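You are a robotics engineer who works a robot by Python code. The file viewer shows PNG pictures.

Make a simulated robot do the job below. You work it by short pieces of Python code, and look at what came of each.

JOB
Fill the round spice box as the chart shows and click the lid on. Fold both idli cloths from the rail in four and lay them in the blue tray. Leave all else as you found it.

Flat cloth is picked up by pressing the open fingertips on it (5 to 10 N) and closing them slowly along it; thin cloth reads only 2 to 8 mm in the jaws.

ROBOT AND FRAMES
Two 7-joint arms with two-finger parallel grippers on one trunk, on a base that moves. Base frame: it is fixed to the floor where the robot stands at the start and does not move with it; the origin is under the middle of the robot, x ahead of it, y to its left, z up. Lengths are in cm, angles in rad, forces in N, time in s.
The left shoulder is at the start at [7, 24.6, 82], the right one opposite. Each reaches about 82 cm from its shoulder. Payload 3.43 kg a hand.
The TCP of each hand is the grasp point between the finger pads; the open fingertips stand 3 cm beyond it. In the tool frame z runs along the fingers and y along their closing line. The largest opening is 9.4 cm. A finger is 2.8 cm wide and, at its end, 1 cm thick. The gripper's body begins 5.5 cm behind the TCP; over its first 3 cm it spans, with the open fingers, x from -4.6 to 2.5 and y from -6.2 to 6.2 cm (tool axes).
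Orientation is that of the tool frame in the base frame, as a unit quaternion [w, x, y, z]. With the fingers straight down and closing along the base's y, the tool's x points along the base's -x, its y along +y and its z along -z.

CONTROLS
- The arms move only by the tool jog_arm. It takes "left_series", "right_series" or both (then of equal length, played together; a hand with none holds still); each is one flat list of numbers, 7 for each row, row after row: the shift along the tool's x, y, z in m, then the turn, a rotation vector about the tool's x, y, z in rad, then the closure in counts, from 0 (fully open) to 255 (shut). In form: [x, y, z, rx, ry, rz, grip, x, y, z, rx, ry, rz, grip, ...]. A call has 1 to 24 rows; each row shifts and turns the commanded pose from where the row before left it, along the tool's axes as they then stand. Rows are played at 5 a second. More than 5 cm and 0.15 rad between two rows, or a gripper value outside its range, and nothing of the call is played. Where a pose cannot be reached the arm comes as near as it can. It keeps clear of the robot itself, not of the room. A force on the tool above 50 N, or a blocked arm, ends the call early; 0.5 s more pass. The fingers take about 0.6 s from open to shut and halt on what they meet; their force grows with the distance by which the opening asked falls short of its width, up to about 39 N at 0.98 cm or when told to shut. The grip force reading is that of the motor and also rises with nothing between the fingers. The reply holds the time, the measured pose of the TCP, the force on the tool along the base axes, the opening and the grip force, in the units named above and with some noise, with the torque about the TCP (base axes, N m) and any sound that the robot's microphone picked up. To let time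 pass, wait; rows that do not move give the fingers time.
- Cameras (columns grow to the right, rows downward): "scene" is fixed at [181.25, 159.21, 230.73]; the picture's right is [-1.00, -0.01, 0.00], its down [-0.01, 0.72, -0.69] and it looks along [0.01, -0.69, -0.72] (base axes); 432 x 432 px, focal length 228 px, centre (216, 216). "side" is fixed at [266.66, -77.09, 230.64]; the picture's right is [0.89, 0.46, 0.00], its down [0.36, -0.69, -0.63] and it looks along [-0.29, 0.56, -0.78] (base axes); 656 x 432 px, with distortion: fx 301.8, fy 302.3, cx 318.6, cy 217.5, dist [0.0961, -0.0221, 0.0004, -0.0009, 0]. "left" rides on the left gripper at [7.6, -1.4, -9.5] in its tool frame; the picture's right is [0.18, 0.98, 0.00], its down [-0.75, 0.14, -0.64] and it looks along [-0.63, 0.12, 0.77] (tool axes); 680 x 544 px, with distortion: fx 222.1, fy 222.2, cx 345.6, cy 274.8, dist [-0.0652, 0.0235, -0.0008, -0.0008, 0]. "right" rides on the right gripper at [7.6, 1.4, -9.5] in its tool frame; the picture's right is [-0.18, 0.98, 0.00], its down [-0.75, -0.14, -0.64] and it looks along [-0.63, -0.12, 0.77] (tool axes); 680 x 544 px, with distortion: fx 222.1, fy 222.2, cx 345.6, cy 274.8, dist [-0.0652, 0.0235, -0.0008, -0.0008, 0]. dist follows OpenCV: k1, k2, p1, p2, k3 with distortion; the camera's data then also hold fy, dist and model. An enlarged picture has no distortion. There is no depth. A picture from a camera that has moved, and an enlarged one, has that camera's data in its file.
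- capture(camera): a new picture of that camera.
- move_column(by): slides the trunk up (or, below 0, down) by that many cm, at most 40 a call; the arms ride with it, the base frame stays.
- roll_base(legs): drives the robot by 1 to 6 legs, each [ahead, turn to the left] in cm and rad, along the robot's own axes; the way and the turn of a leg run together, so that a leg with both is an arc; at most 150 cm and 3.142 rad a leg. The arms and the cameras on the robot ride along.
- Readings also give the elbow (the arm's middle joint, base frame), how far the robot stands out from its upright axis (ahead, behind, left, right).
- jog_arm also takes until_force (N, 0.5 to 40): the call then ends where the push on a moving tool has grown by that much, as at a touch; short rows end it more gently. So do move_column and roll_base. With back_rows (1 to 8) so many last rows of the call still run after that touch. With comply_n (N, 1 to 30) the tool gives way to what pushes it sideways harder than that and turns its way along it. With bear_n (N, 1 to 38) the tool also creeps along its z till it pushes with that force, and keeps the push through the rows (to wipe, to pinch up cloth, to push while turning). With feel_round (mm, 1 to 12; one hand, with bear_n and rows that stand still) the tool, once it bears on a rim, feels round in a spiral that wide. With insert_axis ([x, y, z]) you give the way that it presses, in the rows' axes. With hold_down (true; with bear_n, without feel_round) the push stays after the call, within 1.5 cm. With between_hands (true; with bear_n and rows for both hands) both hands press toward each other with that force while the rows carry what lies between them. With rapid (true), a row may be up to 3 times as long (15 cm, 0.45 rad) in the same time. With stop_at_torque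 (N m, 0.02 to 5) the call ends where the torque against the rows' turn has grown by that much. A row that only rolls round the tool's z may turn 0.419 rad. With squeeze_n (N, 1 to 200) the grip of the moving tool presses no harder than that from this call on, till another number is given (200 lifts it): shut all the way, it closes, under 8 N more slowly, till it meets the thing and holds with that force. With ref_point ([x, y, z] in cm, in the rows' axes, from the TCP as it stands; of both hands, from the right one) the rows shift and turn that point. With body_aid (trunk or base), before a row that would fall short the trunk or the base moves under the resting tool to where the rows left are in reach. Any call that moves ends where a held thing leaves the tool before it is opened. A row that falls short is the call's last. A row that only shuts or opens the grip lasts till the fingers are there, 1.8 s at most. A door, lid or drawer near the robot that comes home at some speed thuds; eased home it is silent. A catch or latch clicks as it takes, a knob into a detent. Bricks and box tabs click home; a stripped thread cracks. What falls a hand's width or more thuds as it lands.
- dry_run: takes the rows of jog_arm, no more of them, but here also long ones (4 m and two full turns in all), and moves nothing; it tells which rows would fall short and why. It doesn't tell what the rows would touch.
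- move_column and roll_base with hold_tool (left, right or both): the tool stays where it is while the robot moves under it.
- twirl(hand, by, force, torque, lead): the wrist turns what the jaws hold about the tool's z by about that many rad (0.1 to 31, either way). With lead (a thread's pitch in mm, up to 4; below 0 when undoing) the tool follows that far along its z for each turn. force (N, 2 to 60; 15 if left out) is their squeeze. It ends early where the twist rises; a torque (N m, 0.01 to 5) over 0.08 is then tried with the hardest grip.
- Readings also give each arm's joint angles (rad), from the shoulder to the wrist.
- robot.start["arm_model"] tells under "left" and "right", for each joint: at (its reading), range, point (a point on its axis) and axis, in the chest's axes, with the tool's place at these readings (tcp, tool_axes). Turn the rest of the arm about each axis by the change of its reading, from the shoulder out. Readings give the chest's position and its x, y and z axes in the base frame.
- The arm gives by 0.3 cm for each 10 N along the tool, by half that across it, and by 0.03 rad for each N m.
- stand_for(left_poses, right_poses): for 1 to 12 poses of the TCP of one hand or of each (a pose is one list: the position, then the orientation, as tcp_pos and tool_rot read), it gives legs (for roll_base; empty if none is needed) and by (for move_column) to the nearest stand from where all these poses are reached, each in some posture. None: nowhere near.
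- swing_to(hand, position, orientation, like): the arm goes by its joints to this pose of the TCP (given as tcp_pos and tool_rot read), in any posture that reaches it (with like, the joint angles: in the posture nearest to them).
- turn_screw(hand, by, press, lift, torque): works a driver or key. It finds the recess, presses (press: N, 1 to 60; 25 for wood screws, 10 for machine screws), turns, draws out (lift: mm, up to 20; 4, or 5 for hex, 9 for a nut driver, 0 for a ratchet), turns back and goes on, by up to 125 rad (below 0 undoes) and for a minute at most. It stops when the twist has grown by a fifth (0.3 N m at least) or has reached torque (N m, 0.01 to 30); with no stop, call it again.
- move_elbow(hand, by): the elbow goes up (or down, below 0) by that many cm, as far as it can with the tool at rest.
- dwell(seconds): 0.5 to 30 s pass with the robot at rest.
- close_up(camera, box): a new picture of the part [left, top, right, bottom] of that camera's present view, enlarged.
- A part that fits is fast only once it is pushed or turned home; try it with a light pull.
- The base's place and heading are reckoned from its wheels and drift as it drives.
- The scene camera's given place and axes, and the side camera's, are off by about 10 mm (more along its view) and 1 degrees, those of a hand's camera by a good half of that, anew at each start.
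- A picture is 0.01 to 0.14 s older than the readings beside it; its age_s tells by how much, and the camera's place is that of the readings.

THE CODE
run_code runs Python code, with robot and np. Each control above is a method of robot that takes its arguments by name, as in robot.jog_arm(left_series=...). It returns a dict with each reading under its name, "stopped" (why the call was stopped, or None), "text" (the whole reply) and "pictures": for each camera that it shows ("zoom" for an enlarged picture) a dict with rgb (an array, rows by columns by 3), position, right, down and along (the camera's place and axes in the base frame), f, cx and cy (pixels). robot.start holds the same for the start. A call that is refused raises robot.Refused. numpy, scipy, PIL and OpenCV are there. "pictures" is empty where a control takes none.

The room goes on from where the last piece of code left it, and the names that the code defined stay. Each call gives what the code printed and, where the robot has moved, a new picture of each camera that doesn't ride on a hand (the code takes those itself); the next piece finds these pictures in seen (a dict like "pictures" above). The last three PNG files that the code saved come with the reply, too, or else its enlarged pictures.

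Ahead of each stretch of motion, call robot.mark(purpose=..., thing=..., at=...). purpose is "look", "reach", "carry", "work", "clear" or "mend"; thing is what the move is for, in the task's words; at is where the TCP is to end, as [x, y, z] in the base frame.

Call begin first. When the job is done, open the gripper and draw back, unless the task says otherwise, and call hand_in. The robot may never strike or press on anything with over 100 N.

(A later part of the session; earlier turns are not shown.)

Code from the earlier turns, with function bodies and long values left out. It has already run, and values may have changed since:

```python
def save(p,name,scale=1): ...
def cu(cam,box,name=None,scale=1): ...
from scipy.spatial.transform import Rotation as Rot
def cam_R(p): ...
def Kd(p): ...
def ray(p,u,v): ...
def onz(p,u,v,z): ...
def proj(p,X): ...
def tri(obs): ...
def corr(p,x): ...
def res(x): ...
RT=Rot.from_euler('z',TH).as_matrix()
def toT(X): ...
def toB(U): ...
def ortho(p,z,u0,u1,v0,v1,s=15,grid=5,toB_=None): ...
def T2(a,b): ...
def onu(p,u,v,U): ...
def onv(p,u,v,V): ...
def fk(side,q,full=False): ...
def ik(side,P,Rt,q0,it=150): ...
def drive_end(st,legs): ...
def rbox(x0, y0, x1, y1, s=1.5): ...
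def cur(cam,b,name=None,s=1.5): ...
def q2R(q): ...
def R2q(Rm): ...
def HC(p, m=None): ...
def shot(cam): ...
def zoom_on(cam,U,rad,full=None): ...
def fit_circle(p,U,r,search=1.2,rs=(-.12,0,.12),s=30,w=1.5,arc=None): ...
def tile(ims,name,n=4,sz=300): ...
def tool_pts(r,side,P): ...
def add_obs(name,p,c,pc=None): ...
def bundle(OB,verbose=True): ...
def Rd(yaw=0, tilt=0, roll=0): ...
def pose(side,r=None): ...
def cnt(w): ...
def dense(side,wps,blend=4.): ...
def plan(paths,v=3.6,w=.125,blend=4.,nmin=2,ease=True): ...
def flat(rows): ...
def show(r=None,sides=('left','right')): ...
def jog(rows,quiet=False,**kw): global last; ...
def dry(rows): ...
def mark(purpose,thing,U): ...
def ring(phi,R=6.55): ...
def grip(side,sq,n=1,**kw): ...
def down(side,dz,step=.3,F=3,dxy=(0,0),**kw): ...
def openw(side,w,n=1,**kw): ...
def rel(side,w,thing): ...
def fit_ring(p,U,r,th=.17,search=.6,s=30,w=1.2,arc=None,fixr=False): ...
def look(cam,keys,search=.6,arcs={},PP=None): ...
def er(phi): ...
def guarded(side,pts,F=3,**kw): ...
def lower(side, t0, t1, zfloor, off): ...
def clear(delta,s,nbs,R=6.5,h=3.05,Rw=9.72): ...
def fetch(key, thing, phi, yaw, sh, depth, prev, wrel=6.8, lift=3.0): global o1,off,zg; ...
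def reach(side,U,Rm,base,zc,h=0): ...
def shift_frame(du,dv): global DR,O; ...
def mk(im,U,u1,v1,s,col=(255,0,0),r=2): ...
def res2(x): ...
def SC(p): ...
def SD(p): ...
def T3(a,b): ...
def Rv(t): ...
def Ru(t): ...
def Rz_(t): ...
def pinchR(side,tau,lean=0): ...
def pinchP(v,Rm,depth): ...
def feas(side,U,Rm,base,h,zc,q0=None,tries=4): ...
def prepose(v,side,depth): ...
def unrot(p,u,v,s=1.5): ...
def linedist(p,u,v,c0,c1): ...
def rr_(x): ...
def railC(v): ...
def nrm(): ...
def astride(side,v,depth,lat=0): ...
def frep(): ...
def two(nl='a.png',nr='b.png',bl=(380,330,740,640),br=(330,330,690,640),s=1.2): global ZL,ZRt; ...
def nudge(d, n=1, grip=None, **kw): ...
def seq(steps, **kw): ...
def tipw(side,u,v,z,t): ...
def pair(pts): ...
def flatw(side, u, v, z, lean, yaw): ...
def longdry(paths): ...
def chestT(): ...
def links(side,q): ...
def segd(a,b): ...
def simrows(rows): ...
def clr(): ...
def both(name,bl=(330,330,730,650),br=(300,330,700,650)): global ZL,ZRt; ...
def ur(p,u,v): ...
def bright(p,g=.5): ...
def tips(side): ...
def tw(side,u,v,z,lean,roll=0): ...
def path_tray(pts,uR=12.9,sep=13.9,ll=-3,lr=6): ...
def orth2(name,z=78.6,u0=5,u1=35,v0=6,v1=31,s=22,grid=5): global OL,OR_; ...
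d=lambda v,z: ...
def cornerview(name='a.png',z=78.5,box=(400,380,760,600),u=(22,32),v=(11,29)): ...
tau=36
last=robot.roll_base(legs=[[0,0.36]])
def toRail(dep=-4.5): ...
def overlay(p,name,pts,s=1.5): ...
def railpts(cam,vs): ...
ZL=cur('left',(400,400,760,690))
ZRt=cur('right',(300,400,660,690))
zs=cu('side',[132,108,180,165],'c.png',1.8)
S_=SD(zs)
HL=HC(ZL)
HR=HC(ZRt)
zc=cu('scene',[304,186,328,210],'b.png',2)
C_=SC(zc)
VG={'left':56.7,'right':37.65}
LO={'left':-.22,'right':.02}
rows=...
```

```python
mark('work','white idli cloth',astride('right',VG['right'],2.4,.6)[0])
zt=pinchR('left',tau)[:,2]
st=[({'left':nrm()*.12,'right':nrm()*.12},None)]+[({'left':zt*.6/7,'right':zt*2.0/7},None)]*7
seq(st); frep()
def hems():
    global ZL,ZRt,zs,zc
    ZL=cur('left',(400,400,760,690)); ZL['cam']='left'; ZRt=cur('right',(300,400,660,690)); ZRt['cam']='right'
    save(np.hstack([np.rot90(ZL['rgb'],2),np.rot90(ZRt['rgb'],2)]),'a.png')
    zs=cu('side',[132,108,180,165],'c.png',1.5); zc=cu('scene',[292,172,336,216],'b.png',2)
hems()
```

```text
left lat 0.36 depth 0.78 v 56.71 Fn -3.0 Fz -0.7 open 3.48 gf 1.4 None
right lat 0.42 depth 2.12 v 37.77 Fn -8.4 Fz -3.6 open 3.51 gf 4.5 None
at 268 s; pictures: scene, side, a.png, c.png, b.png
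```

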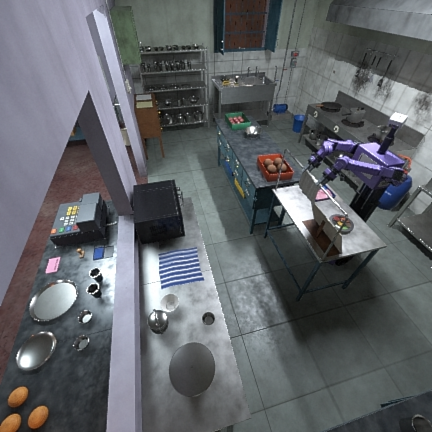

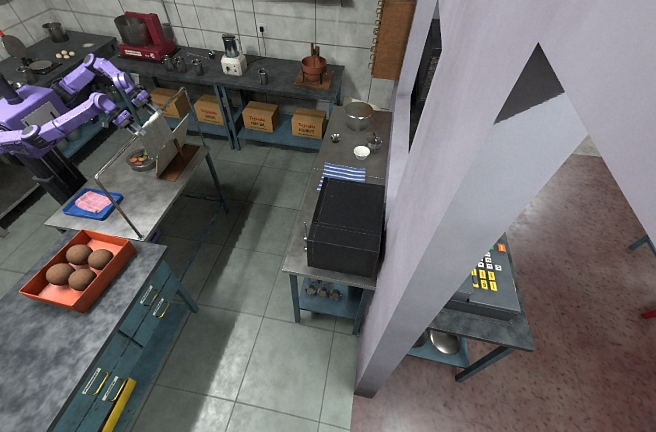

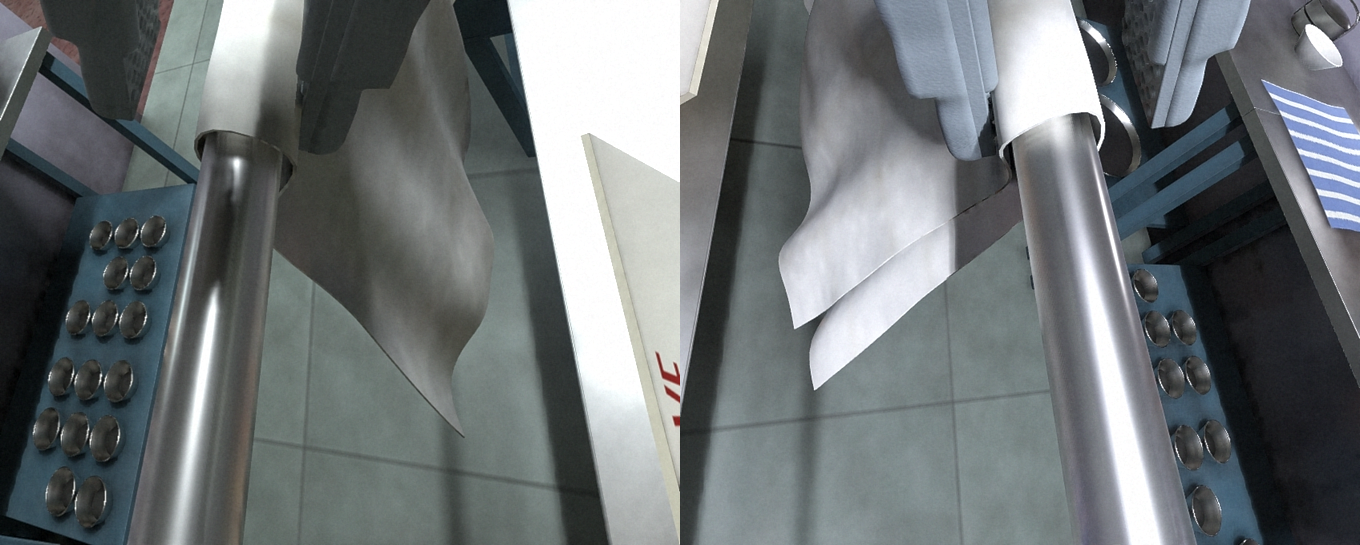

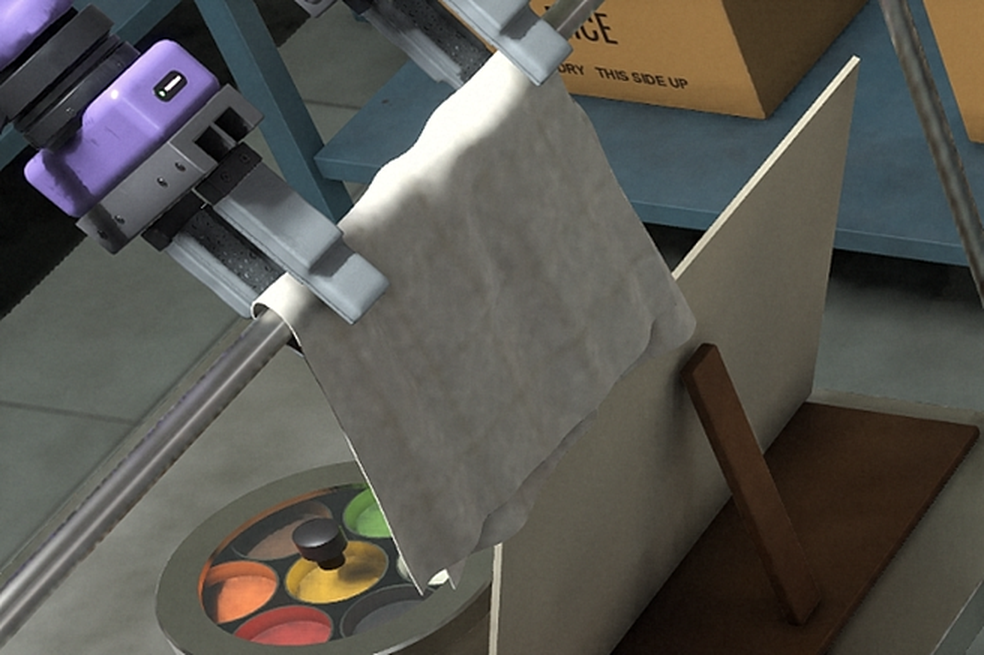

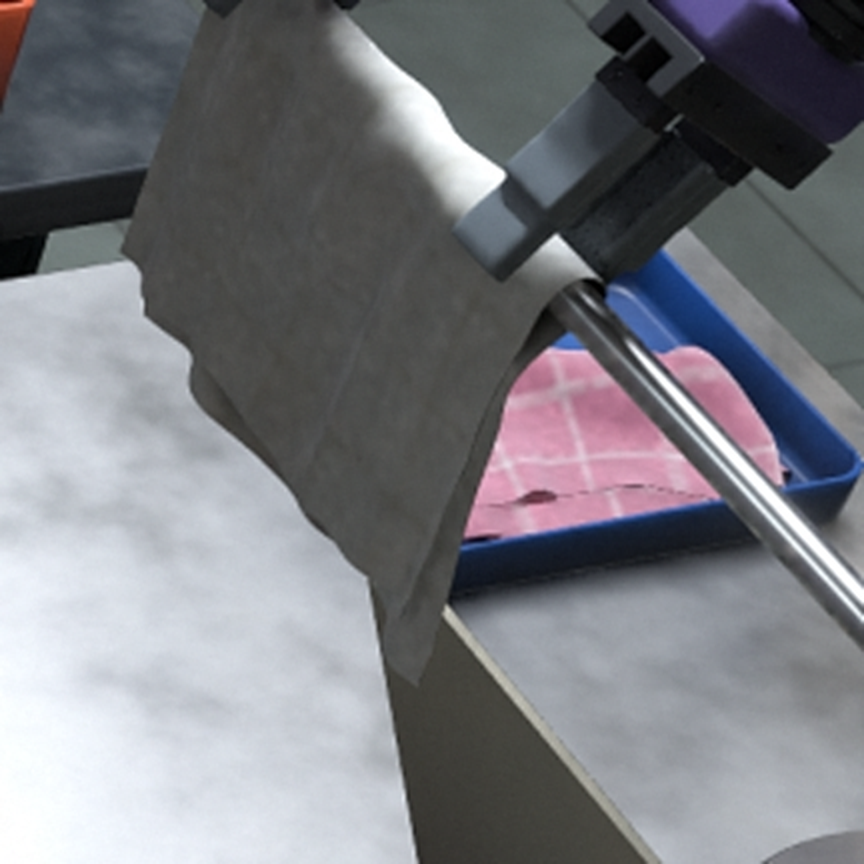

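```python
S_=SD(zs); HL=HC(ZL); HR=HC(ZRt); C_=SC(zc)
print('R near',T3((HR,*unrot(ZRt,114,329,1)),(S_,453/1.5,590/1.5)))
print('R far ',T3((HR,*unrot(ZRt,134,390,1)),(S_,421/1.5,595/1.5)))
print('L near',T3((HL,*unrot(ZL,464,437,1)),(C_,417/2,686/2)))
print('L far (side+scene)',T3((S_,665/1.5,262/1.5),(C_,396/2,622/2)))
print('R far (side+scene)',T3((S_,421/1.5,595/1.5),(C_,121/2,250/2)))
z2=cu('side',[158,120,174,140],'c.png',1.3); z3=cu('scene',[306,196,320,210],'b.png',1.5)
```

```text
R near (array([ 60.31,  36.85, 108.43]), [0.17, 0.17])
R far  (array([ 60.63,  34.5 , 110.1 ]), [0.17, 0.17])
L near (array([ 61.35,  60.84, 108.28]), [0.01, 0.01])
L far (side+scene) (array([ 62.04,  59.86, 111.86]), [0.95, 0.95])
R far (side+scene) (array([ 60.52,  34.39, 110.  ]), [0.01, 0.01])
at 268 s; pictures: c.png, b.png
```

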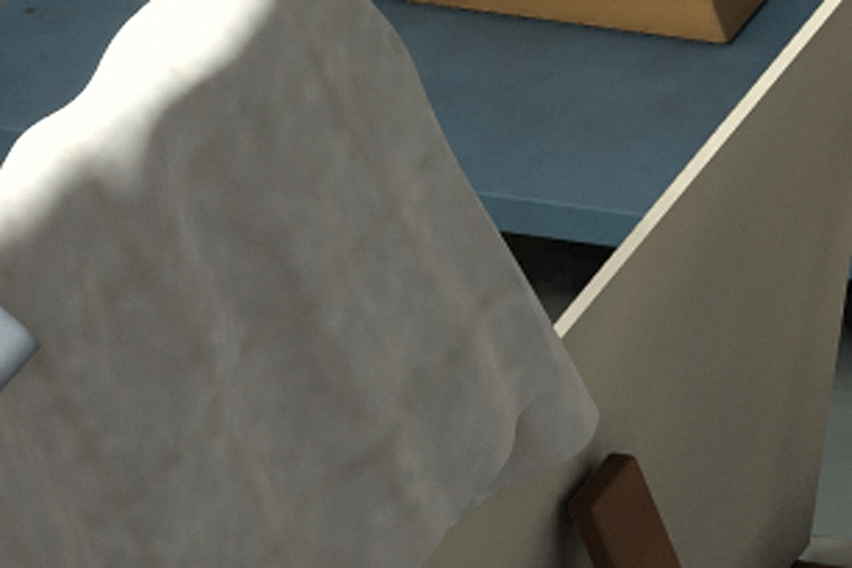

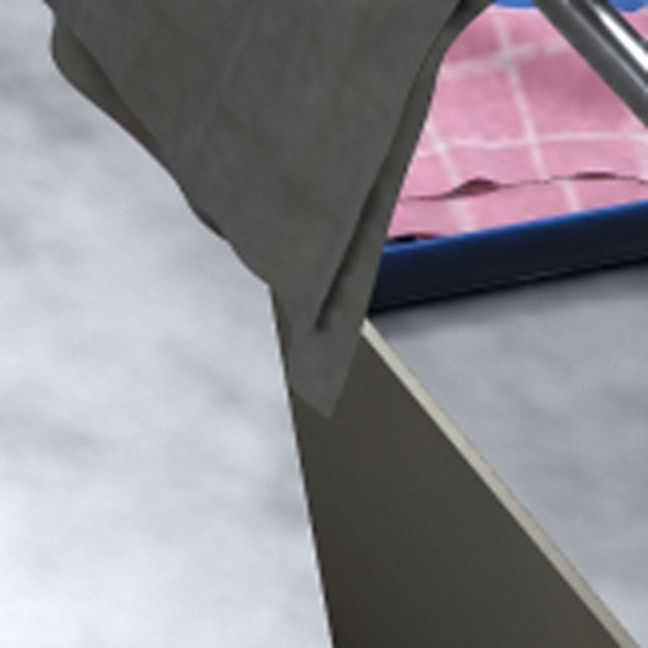

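```python
C3=SC(z3)
for u in(61,61.5,62): print(toT(onu(C3,314/1.5,331/1.5,u)) if True else '', onu(C3,314/1.5,331/1.5,u))
mark('reach','white idli cloth',astride('right',VG['right'],1.2,-.11)[0])
LC={'left':-.11-.22,'right':-.11-.05}
rows=plan({s:[astride(s,VG[s],{'left':.85,'right':2.15}[s],LC[s]+.05),(*astride(s,VG[s],1.2,LC[s]),3.4)] for s in VG},v=.6,blend=.15)
jog(rows,quiet=True); frep()
both('a.png',(400,380,760,670),(300,380,660,670))
```

```text
[ 23.36 104.36 109.87] [ 61.    58.37 109.87]
[ 23.98 104.72 110.44] [ 61.5   58.89 110.44]
[ 24.61 105.08 111.  ] [ 62.   59.4 111. ]
left lat -0.17 depth 1.44 v 56.71 Fn -0.7 Fz -1.2 open 3.44 gf 0.0 None
right lat 0.12 depth 1.57 v 37.54 Fn -0.1 Fz 0.2 open 3.4 gf 0.0 None
at 270 s; pictures: scene, side, a.png
```

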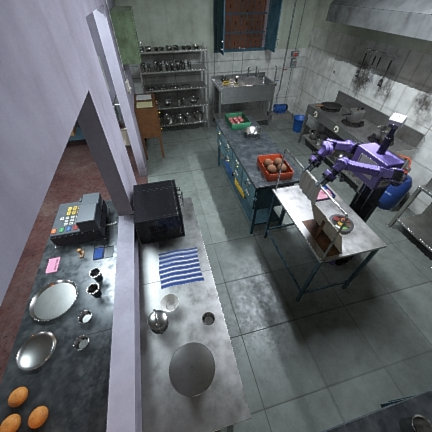

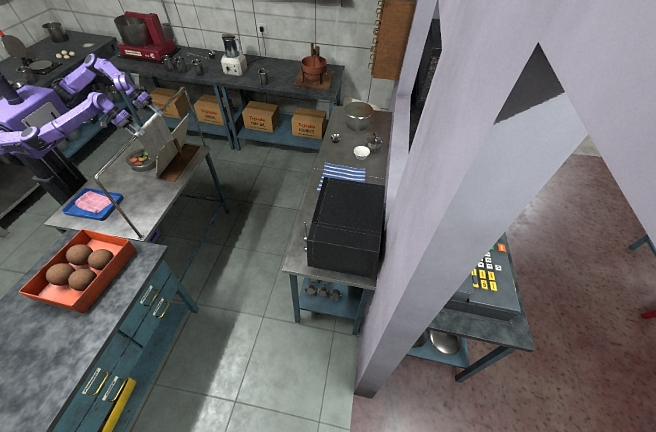

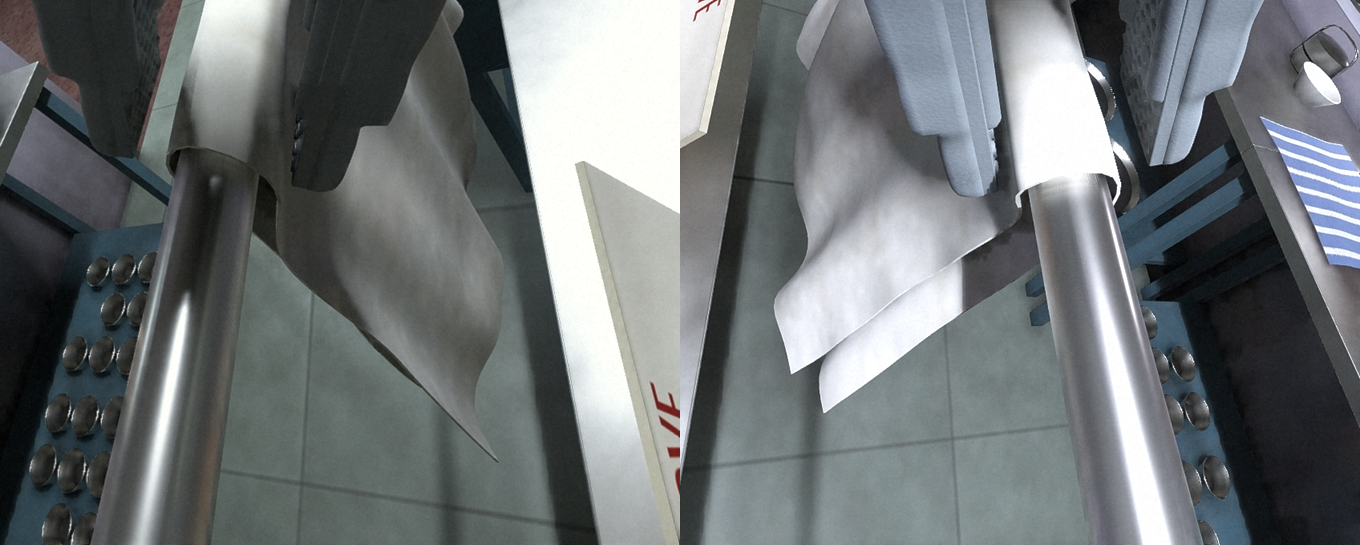

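```python
dl=nrm()*(-.25)-zt*.22; dr_=nrm()*(-.42)-zt*.35
seq([({'left':dl/2,'right':dr_/2},cnt(3.1)),({'left':dl/2,'right':dr_/2},cnt(2.9))]); frep()
seq([({'left':[0,0,0],'right':[0,0,0]},255)],squeeze_n=5); frep()
hems()
```

```text
left lat -0.48 depth 1.22 v 56.72 Fn -0.3 Fz -1.1 open 2.85 gf 0.1 None
right lat -0.34 depth 1.2 v 37.54 Fn 0.4 Fz 0.1 open 2.89 gf 0.1 None
left lat -0.46 depth 1.21 v 56.72 Fn -0.4 Fz -0.3 open 1.85 gf 7.2 None
right lat -0.29 depth 1.17 v 37.57 Fn 0.1 Fz -0.9 open 1.85 gf 5.0 None
at 274 s; pictures: scene, side, a.png, c.png, b.png
```

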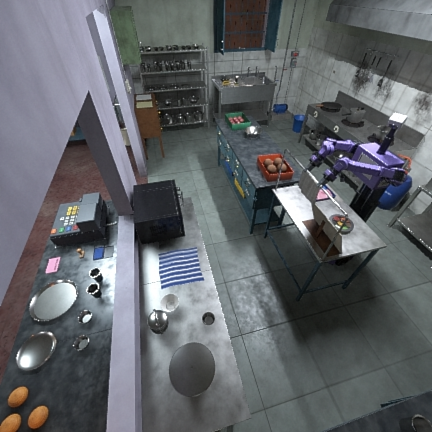

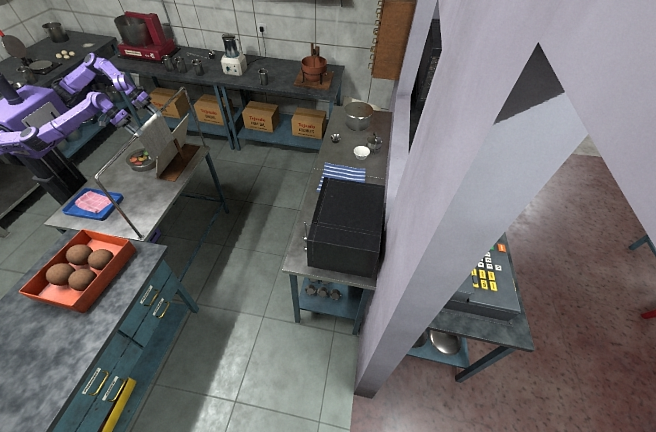

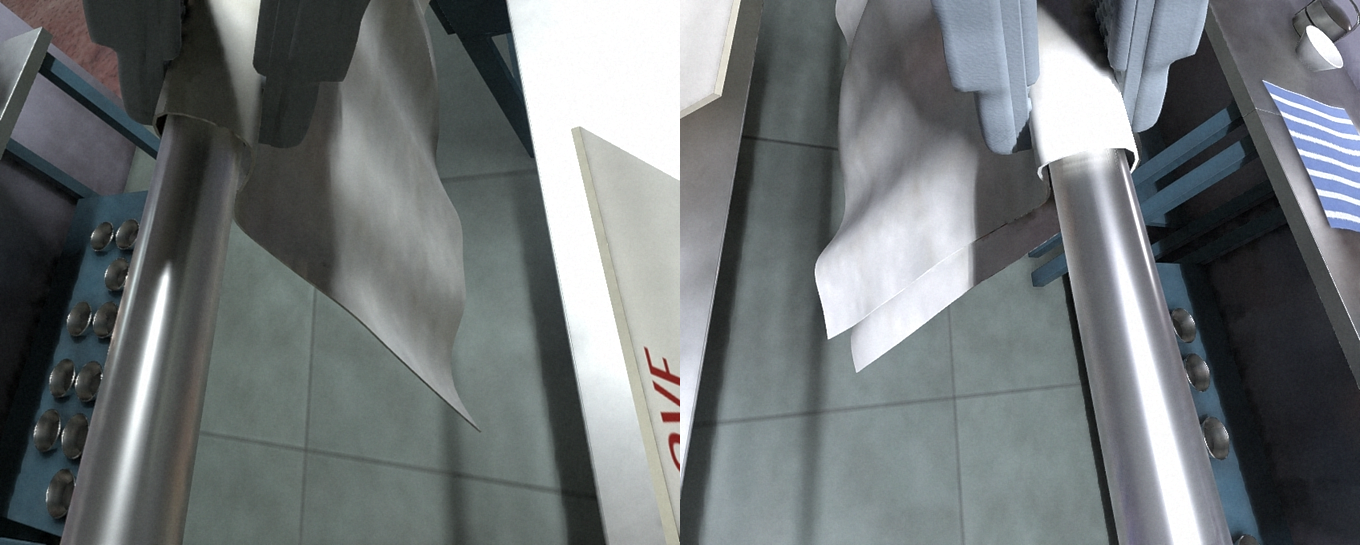

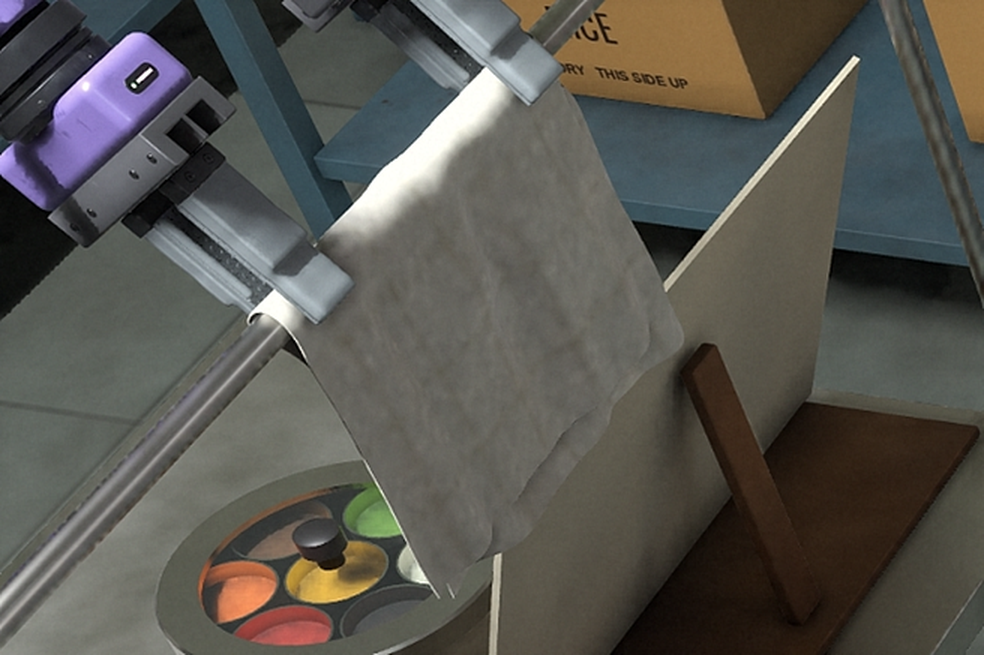

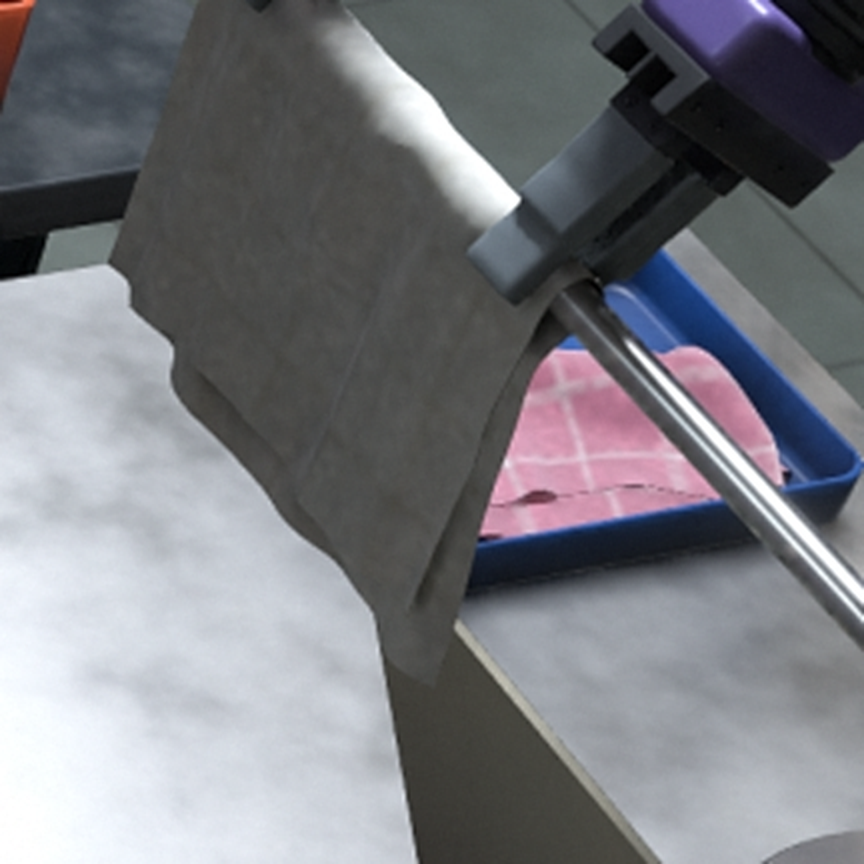

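```python
mark('work','white idli cloth',astride('right',VG['right'],-1.5,-.3)[0])
nudge({'left':-zt*2.7,'right':-zt*2.7},n=20); frep()
seq([({'left':[0,0,0],'right':[0,0,0]},255)],squeeze_n=20); frep()
hems()
```

```text
left lat -0.49 depth -1.32 v 56.64 Fn -0.3 Fz 0.0 open 1.37 gf 3.7 None
right lat -0.31 depth -1.47 v 37.53 Fn 0.1 Fz 0.1 open 1.37 gf 4.2 None
left lat -0.46 depth -1.36 v 56.72 Fn -0.7 Fz -0.1 open 1.22 gf 17.9 None
right lat -0.29 depth -1.48 v 37.61 Fn 0.5 Fz -0.1 open 1.26 gf 18.6 None
at 279 s; pictures: scene, side, a.png, c.png, b.png
```

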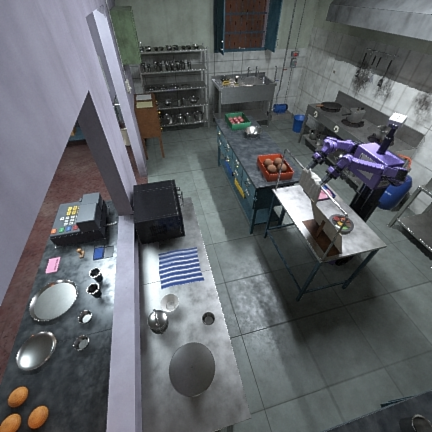

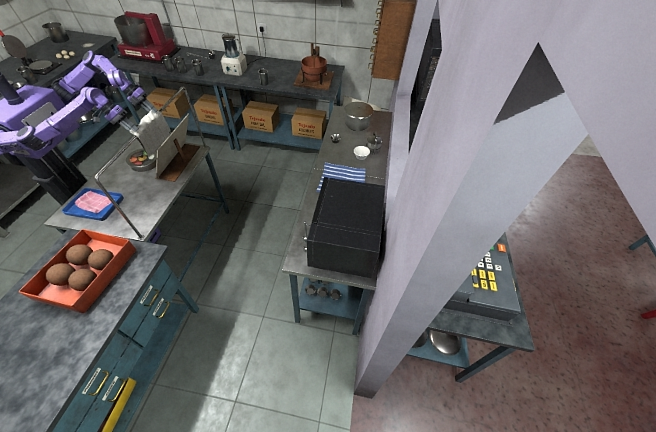

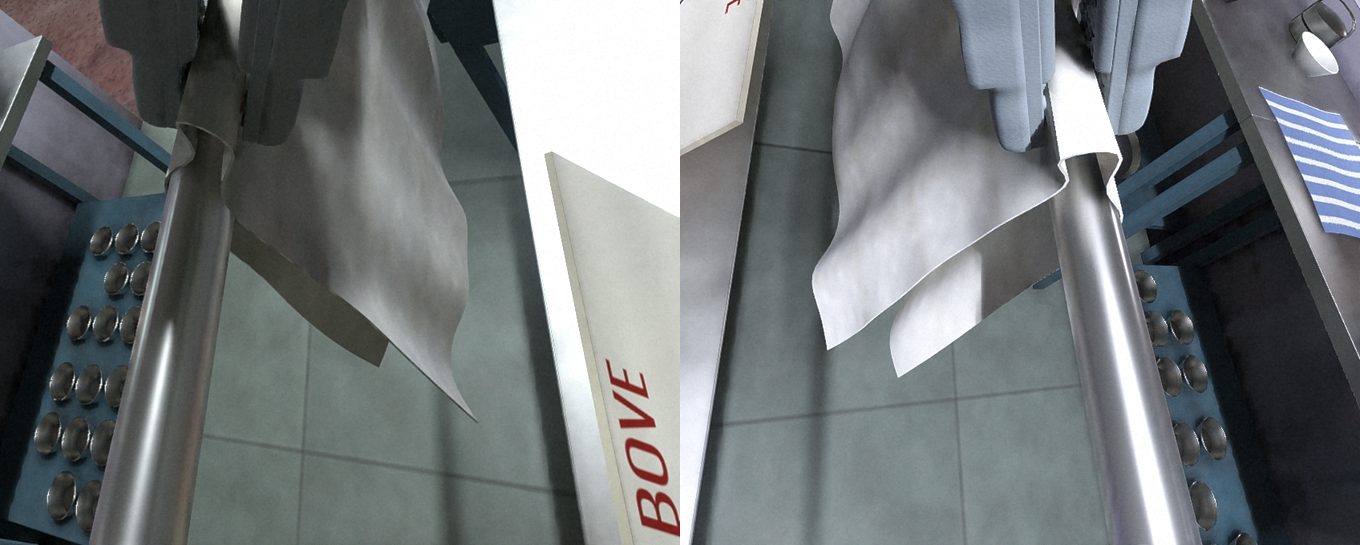

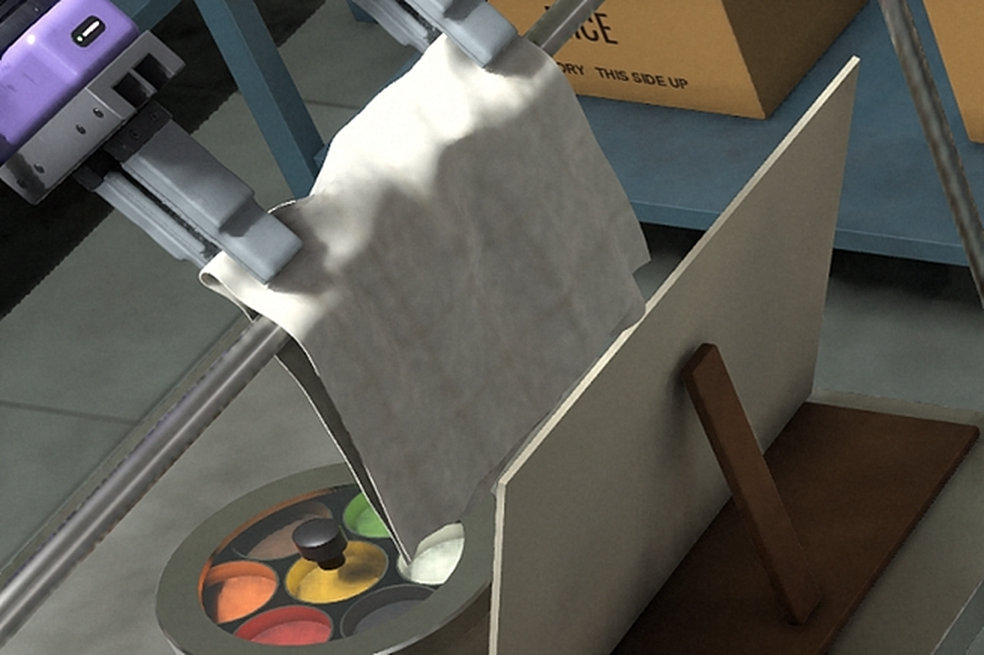

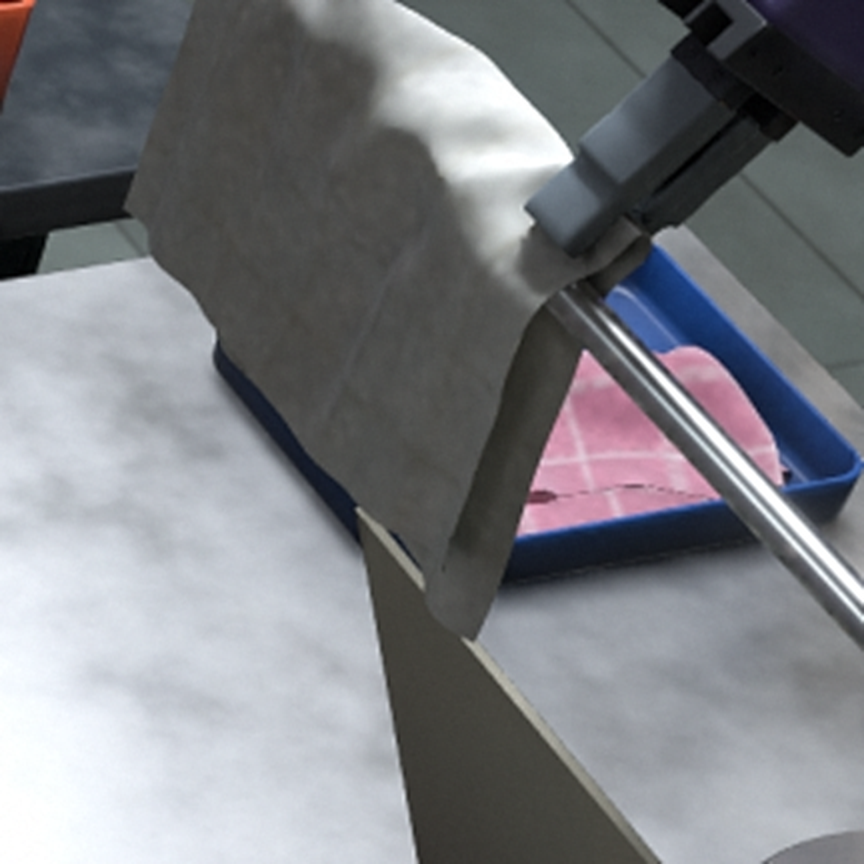

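```python
both('a.png',(450,380,580,510),(450,380,580,510))
```

```text
at 279 s; pictures: a.png
```

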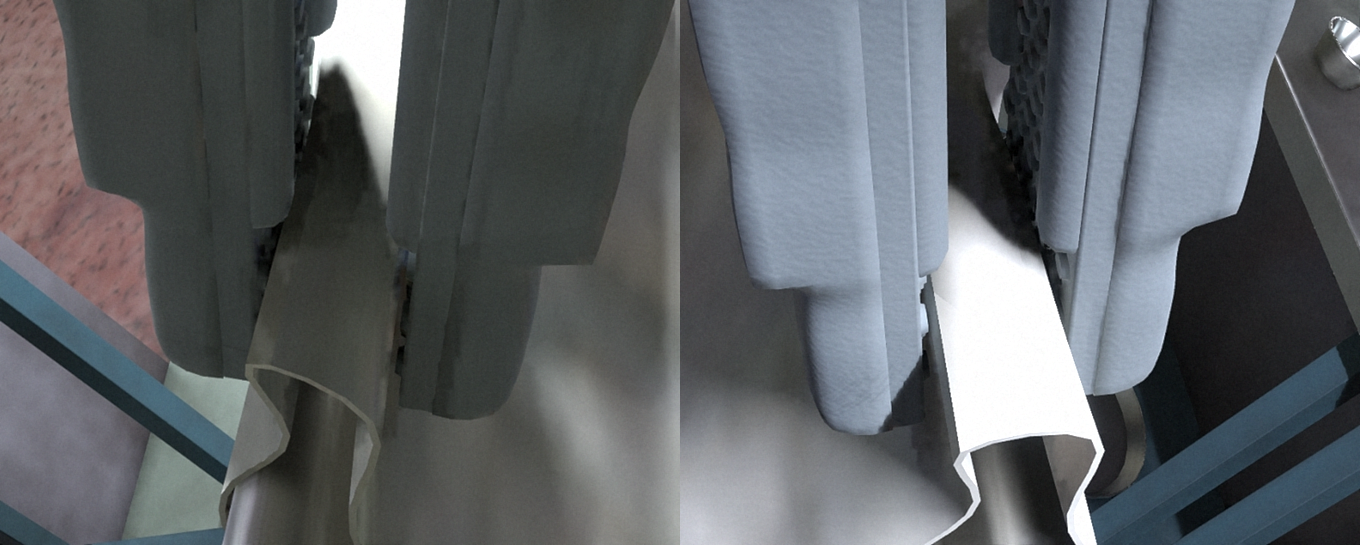

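```python
SEP=19.15; vc=47.16
mark('carry','white idli cloth',[43,37.6,138])
rows=plan(pair([(54,vc,135,36),(49,vc,140,38),(45,vc,137,42)]),v=2.4,blend=3); dry(rows); print(min(simrows(rows)))
jog(rows)
zs=cu('side',[100,75,190,165],'a.png',1.3); both('b.png',(330,330,900,760),(130,330,700,760))
```

```text
11 rows: every row is in reach
(np.float64(6.7), 2, 2)
left T [ 42.97  56.77 139.27] z [0.667, -0.003, -0.745] y [0.745, 0.004, 0.667] F [ 1.1 -0.8 -1.2] open 1.22 gf 18.1 elb [  9.  81. 145.] q [2.653, 0.752, 1.1, 1.782, -0.902, -1.546, -0.178]
right T [ 42.91  37.57 139.14] z [0.673, -0.003, -0.739] y [-0.739, -0.001, -0.673] F [-0.5 -1.6  0.6] open 1.22 gf 18.8 elb [ 22.   8. 139.] q [2.053, 0.309, 1.824, 1.538, -1.077, -2.157, 0.361]
t 282.1 stopped: None ["left joints allow a turn about the tool's z of: [2.967, -3.316]", "right joints allow a turn about the tool's z of: [3.316, -3.665]"] chest [-10.02  38.6  125.63]
at 284 s; pictures: scene, side, a.png, b.png
```

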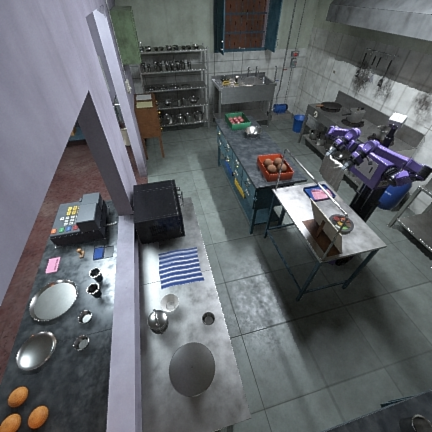

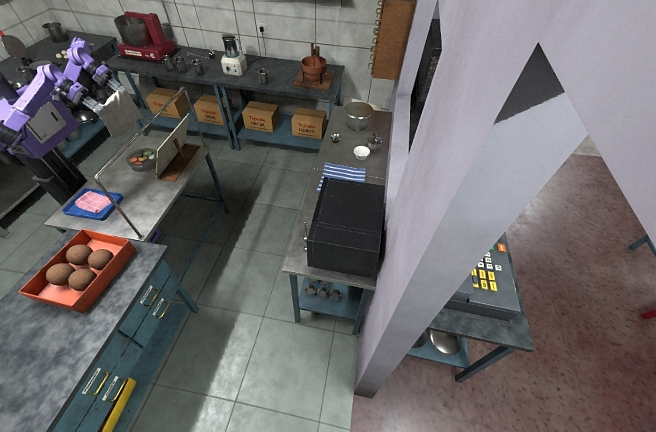

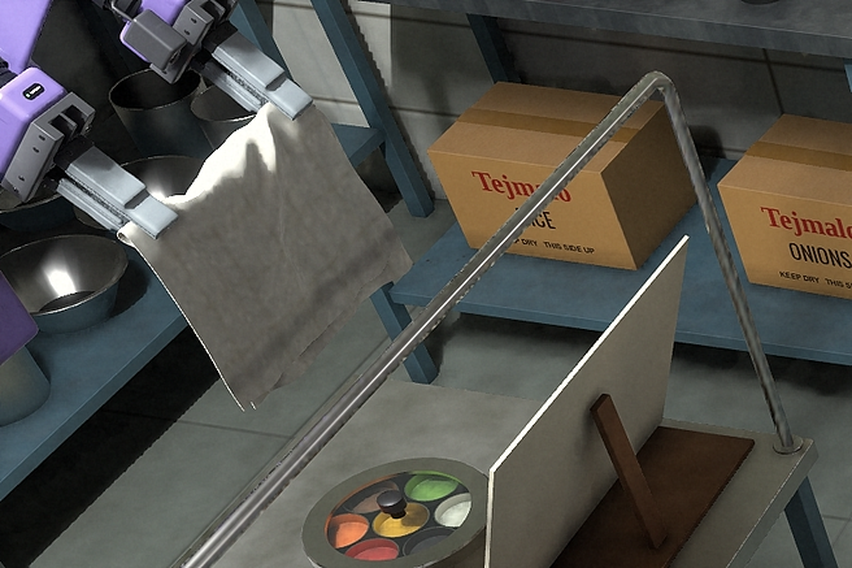

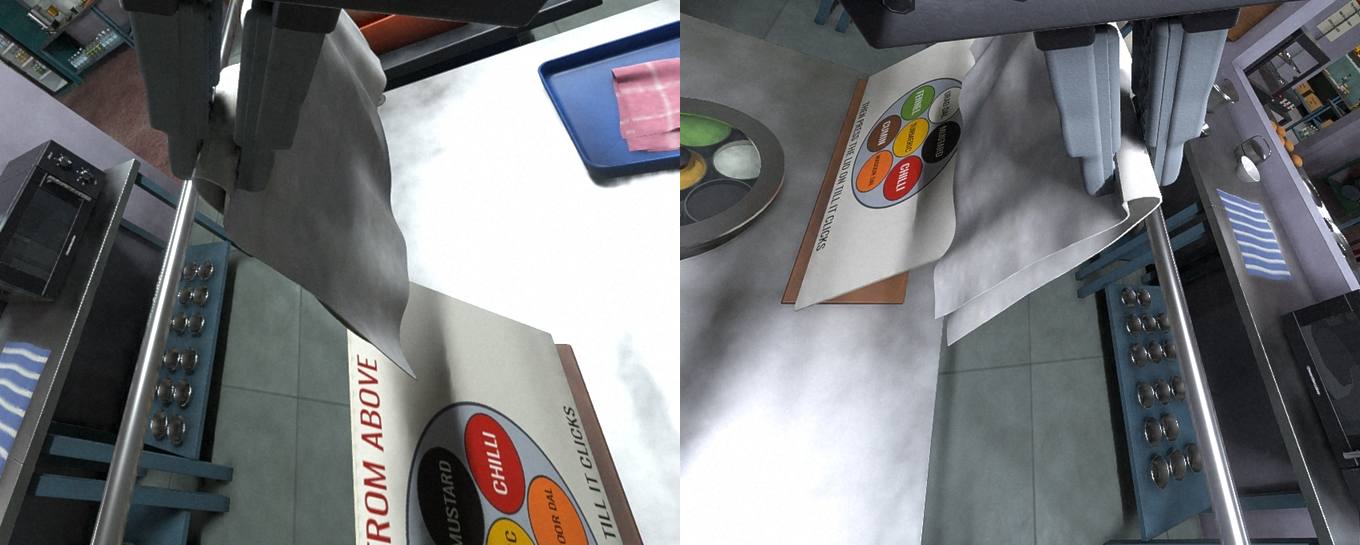

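```python
base=(-10.02,38.6)
print(tw('left',25,3,88,0,-30)[1][:,2])
def chk(name,ps,h,zc):
    print(name,h,zc,[(round(float(reach(s,U,Rm,base,zc,h)),1),feas(s,U,Rm,base,h,zc,tries=8) is not None) for s,(U,Rm) in ps])
for h in(-20.6,-26):
  for zc in(115.3,120):
    chk('edge',[('left',tipw('left',64,36,96,48)),('right',tipw('right',64,17,96,48)),('left',tipw('left',64,36,92,50)),('right',tipw('right',64,17,92,50))],h,zc)
    chk('fold',[('left',flatw('left',52.5,26.5,78,-8,-180)),('left',flatw('left',52.5,26.5,78,0,-180)),('right',flatw('right',38,26.5,78,10,0))],h,zc)
    chk('tray R->L',[('left',tw('left',26,2.5,88.5,0,-30)),('right',tw('right',12.5,2.5,88.5,6,-30)),('left',tw('left',26,23,80.5,-3,-35)),('right',tw('right',12.5,23,80.5,6,-35))],h,zc)
```

```text
[ 0.   -0.5  -0.87]
edge -20.6 115.3 [(48.6, True), (60.1, True), (48.8, True), (60.1, True)]
fold -20.6 115.3 [(62.0, True), (59.5, True), (50.6, True)]
tray R->L -20.6 115.3 [(50.8, True), (23.7, False), (36.3, True), (35.9, True)]
edge -20.6 120 [(49.3, True), (60.6, True), (49.9, True), (61.0, True)]
fold -20.6 120 [(63.3, False), (60.9, True), (52.2, True)]
tray R->L -20.6 120 [(51.7, True), (25.6, False), (38.7, True), (38.3, True)]
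edge -26 115.3 [(46.2, True), (62.4, True), (46.5, True), (62.4, True)]
fold -26 115.3 [(59.6, True), (57.2, True), (52.7, True)]
tray R->L -26 115.3 [(48.7, True), (25.9, False), (34.2, True), (37.2, True)]
edge -26 120 [(46.9, True), (63.0, False), (47.6, True), (63.3, False)]
fold -26 120 [(61.0, True), (58.6, True), (54.3, True)]
tray R->L -26 120 [(49.6, True), (27.7, True), (36.8, True), (39.6, True)]
at 284 s; pictures: none, as the robot has not moved
```

```python
mark('carry','white idli cloth',[39,17,126.5])
last=robot.roll_base(legs=[[0,-0.397]]); print(last['text'].split('robot x')[1][:40],last['stopped'])
last=robot.move_column(by=-12.6); show(); print(tips('left'),tips('right'))
pl,pr=tips('left'),tips('right'); mid=(pl+pr)/2
PP=pair([(45,26.4,108,44),(52,26.4,99,46),(64,26.4,96.6,48)])
rows=plan(PP,v=3.0,w=.06,blend=5); dry(rows); print([float(a[0]) for a in simrows(rows)])
# separation along the way
st={s:list(pose(s)) for s in('left','right')}; o=[]
for i in range(len(rows['left'])):
    for s in st:
        p,Rm=st[s]; r=rows[s][i]; st[s]=[p+Rm@np.array(r[:3])*100,Rm@Rot.from_rotvec(r[3:6]).as_matrix()]
    t={s:st[s][0]+2*st[s][1][:,2] for s in st}; o.append(round(float(np.linalg.norm(t['left']-t['right'])),2))
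print(o)
```

```text
, y, heading: [47.33, -14.25, -0.113]
st None
left T [ 45.78  34.32 126.73] z [0.615, -0.261, -0.744] y [0.684, -0.295, 0.668] F [ 1.1 -1.  -2. ] open 1.22 gf 17.5 elb [ 24.  70. 133.] q [2.656, 0.749, 1.1, 1.78, -0.902, -1.548, -0.178]
right T [ 38.26  16.72 126.65] z [0.617, -0.267, -0.74] y [-0.68, 0.291, -0.673] F [-1.4 -1.4  0.6] open 1.22 gf 18.2 elb [  7.  -2. 127.] q [2.056, 0.307, 1.822, 1.532, -1.075, -2.155, 0.356]
t 289.3 stopped: None [] chest [-10.03  38.58 112.97]
[ 47.62  33.54 124.5 ] [ 40.11  15.92 124.43]
17 rows: every row is in reach
[6.5, 6.4, 6.3, 6.3, 6.3, 6.4, 6.6, 6.7, 6.7, 6.8, 6.8, 6.8, 6.8, 6.8, 6.8, 6.7, 6.7]
[19.04, 18.89, 18.8, 18.76, 18.79, 18.87, 18.97, 19.07, 19.14, 19.15, 19.15, 19.15, 19.15, 19.15, 19.15, 19.15, 19.15]
at 290 s; pictures: scene, side
```

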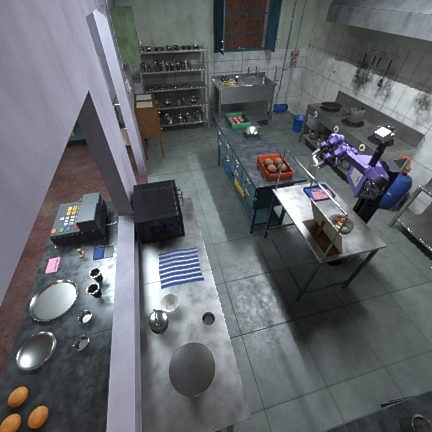

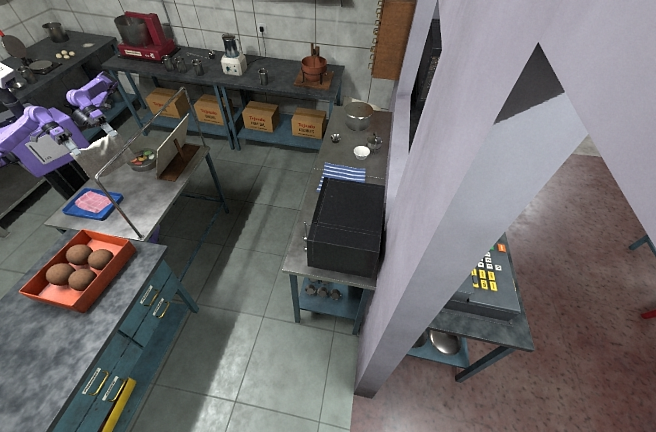

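```python
mark('carry','white idli cloth',tipw('right',64,16.8,96.6,48)[0])
jog(rows); print(tips('left'),tips('right'))
zs=cu('side',[115,160,185,235],'a.png',1.3); both('b.png',(330,330,900,760),(130,330,700,760))
```

```text
left T [61.8  35.9  98.53] z [0.742, 0.0, -0.671] y [0.671, -0.003, 0.742] F [ 0.9 -0.3 -2.5] open 1.22 gf 17.8 elb [ 32.  62. 125.] q [2.149, 0.557, 0.73, 1.62, -1.731, -1.101, 0.394]
right T [61.79 16.85 98.51] z [0.744, 0.002, -0.669] y [-0.669, -0.001, -0.744] F [ 0.  -1.4  0.1] open 1.0 gf 18.0 elb [ 15.   8. 110.] q [1.456, -0.113, 1.785, 0.663, -1.913, -0.986, -0.824]
t 293.5 stopped: None ["left joints allow a turn about the tool's z of: [3.316, -2.618]", "right joints allow a turn about the tool's z of: [4.014, -2.094]"] chest [-10.    38.57 113.04]
[64.03 35.9  96.52] [64.02 16.86 96.5 ]
at 295 s; pictures: scene, side, a.png, b.png
```

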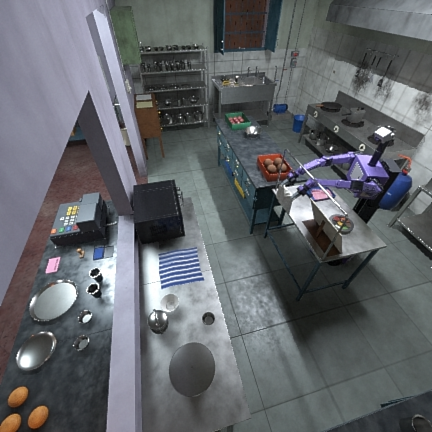

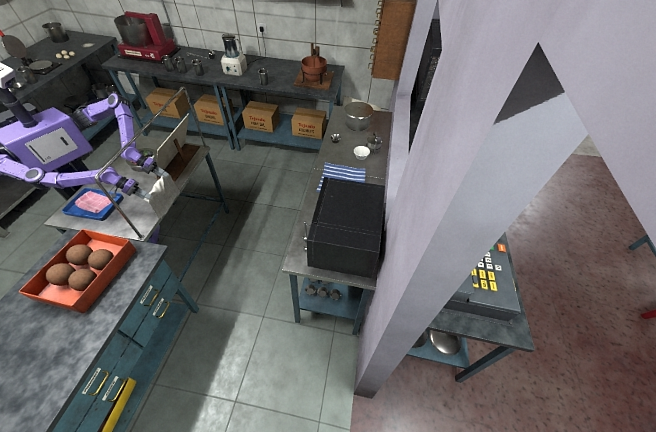

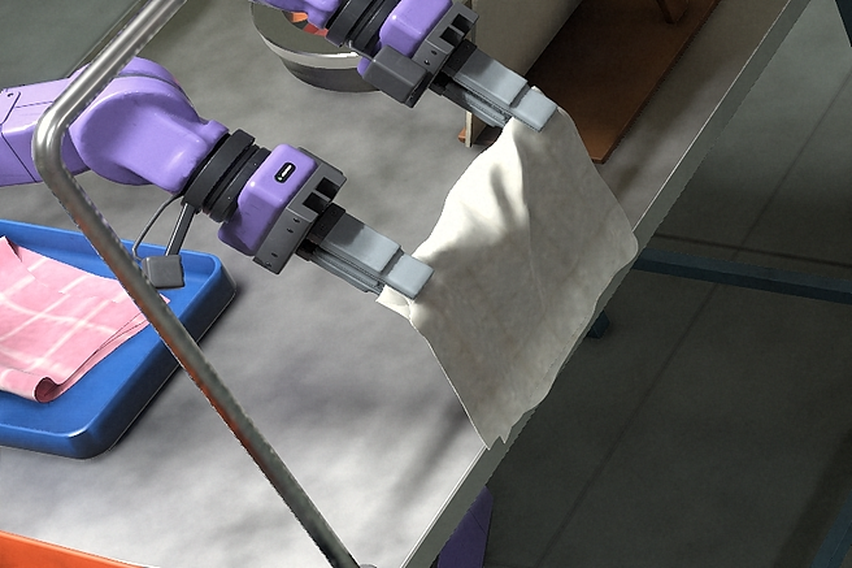

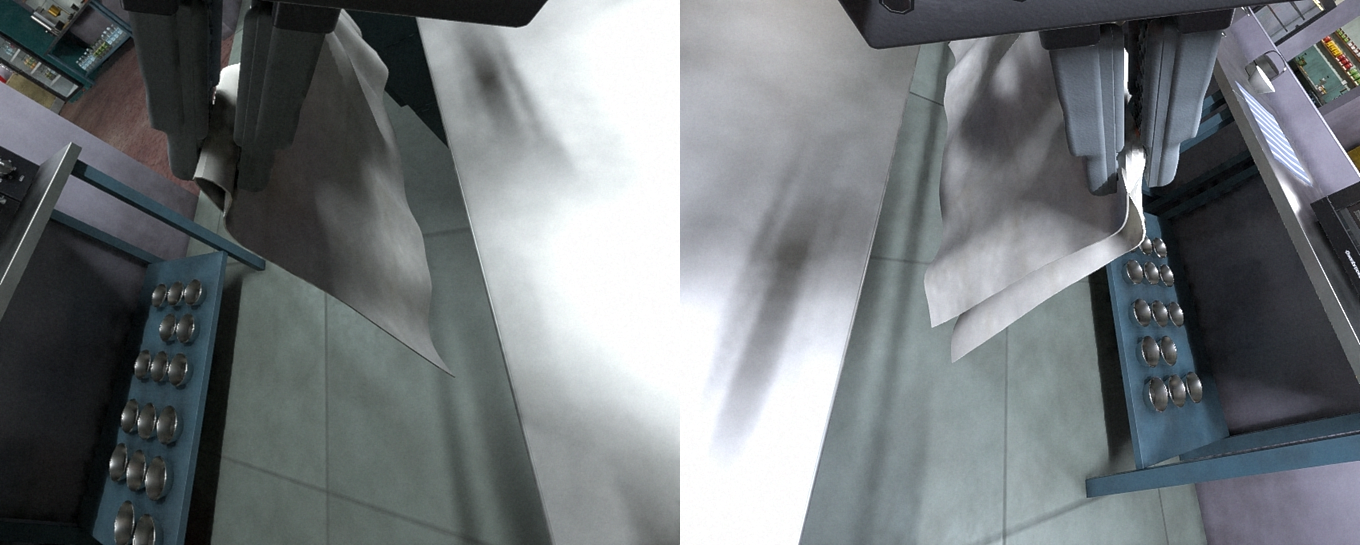

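```python
HR=HC(ZRt); S_=SD(zs)
print('R near',T3((HR,*unrot(ZRt,251,327,1)),(S_,503/1.3,444/1.3)))
print('R far ',T3((HR,*unrot(ZRt,272,362,1)),(S_,488/1.3,450/1.3)))
both('a.png',(450,380,580,540),(450,380,580,540)); z2=cu('side',[140,178,162,200],'b.png',1.2)
```

```text
R near (array([65.27, 15.2 , 80.29]), [0.03, 0.03])
R far  (array([65.76, 13.2 , 82.02]), [0.07, 0.07])
at 295 s; pictures: a.png, b.png
```

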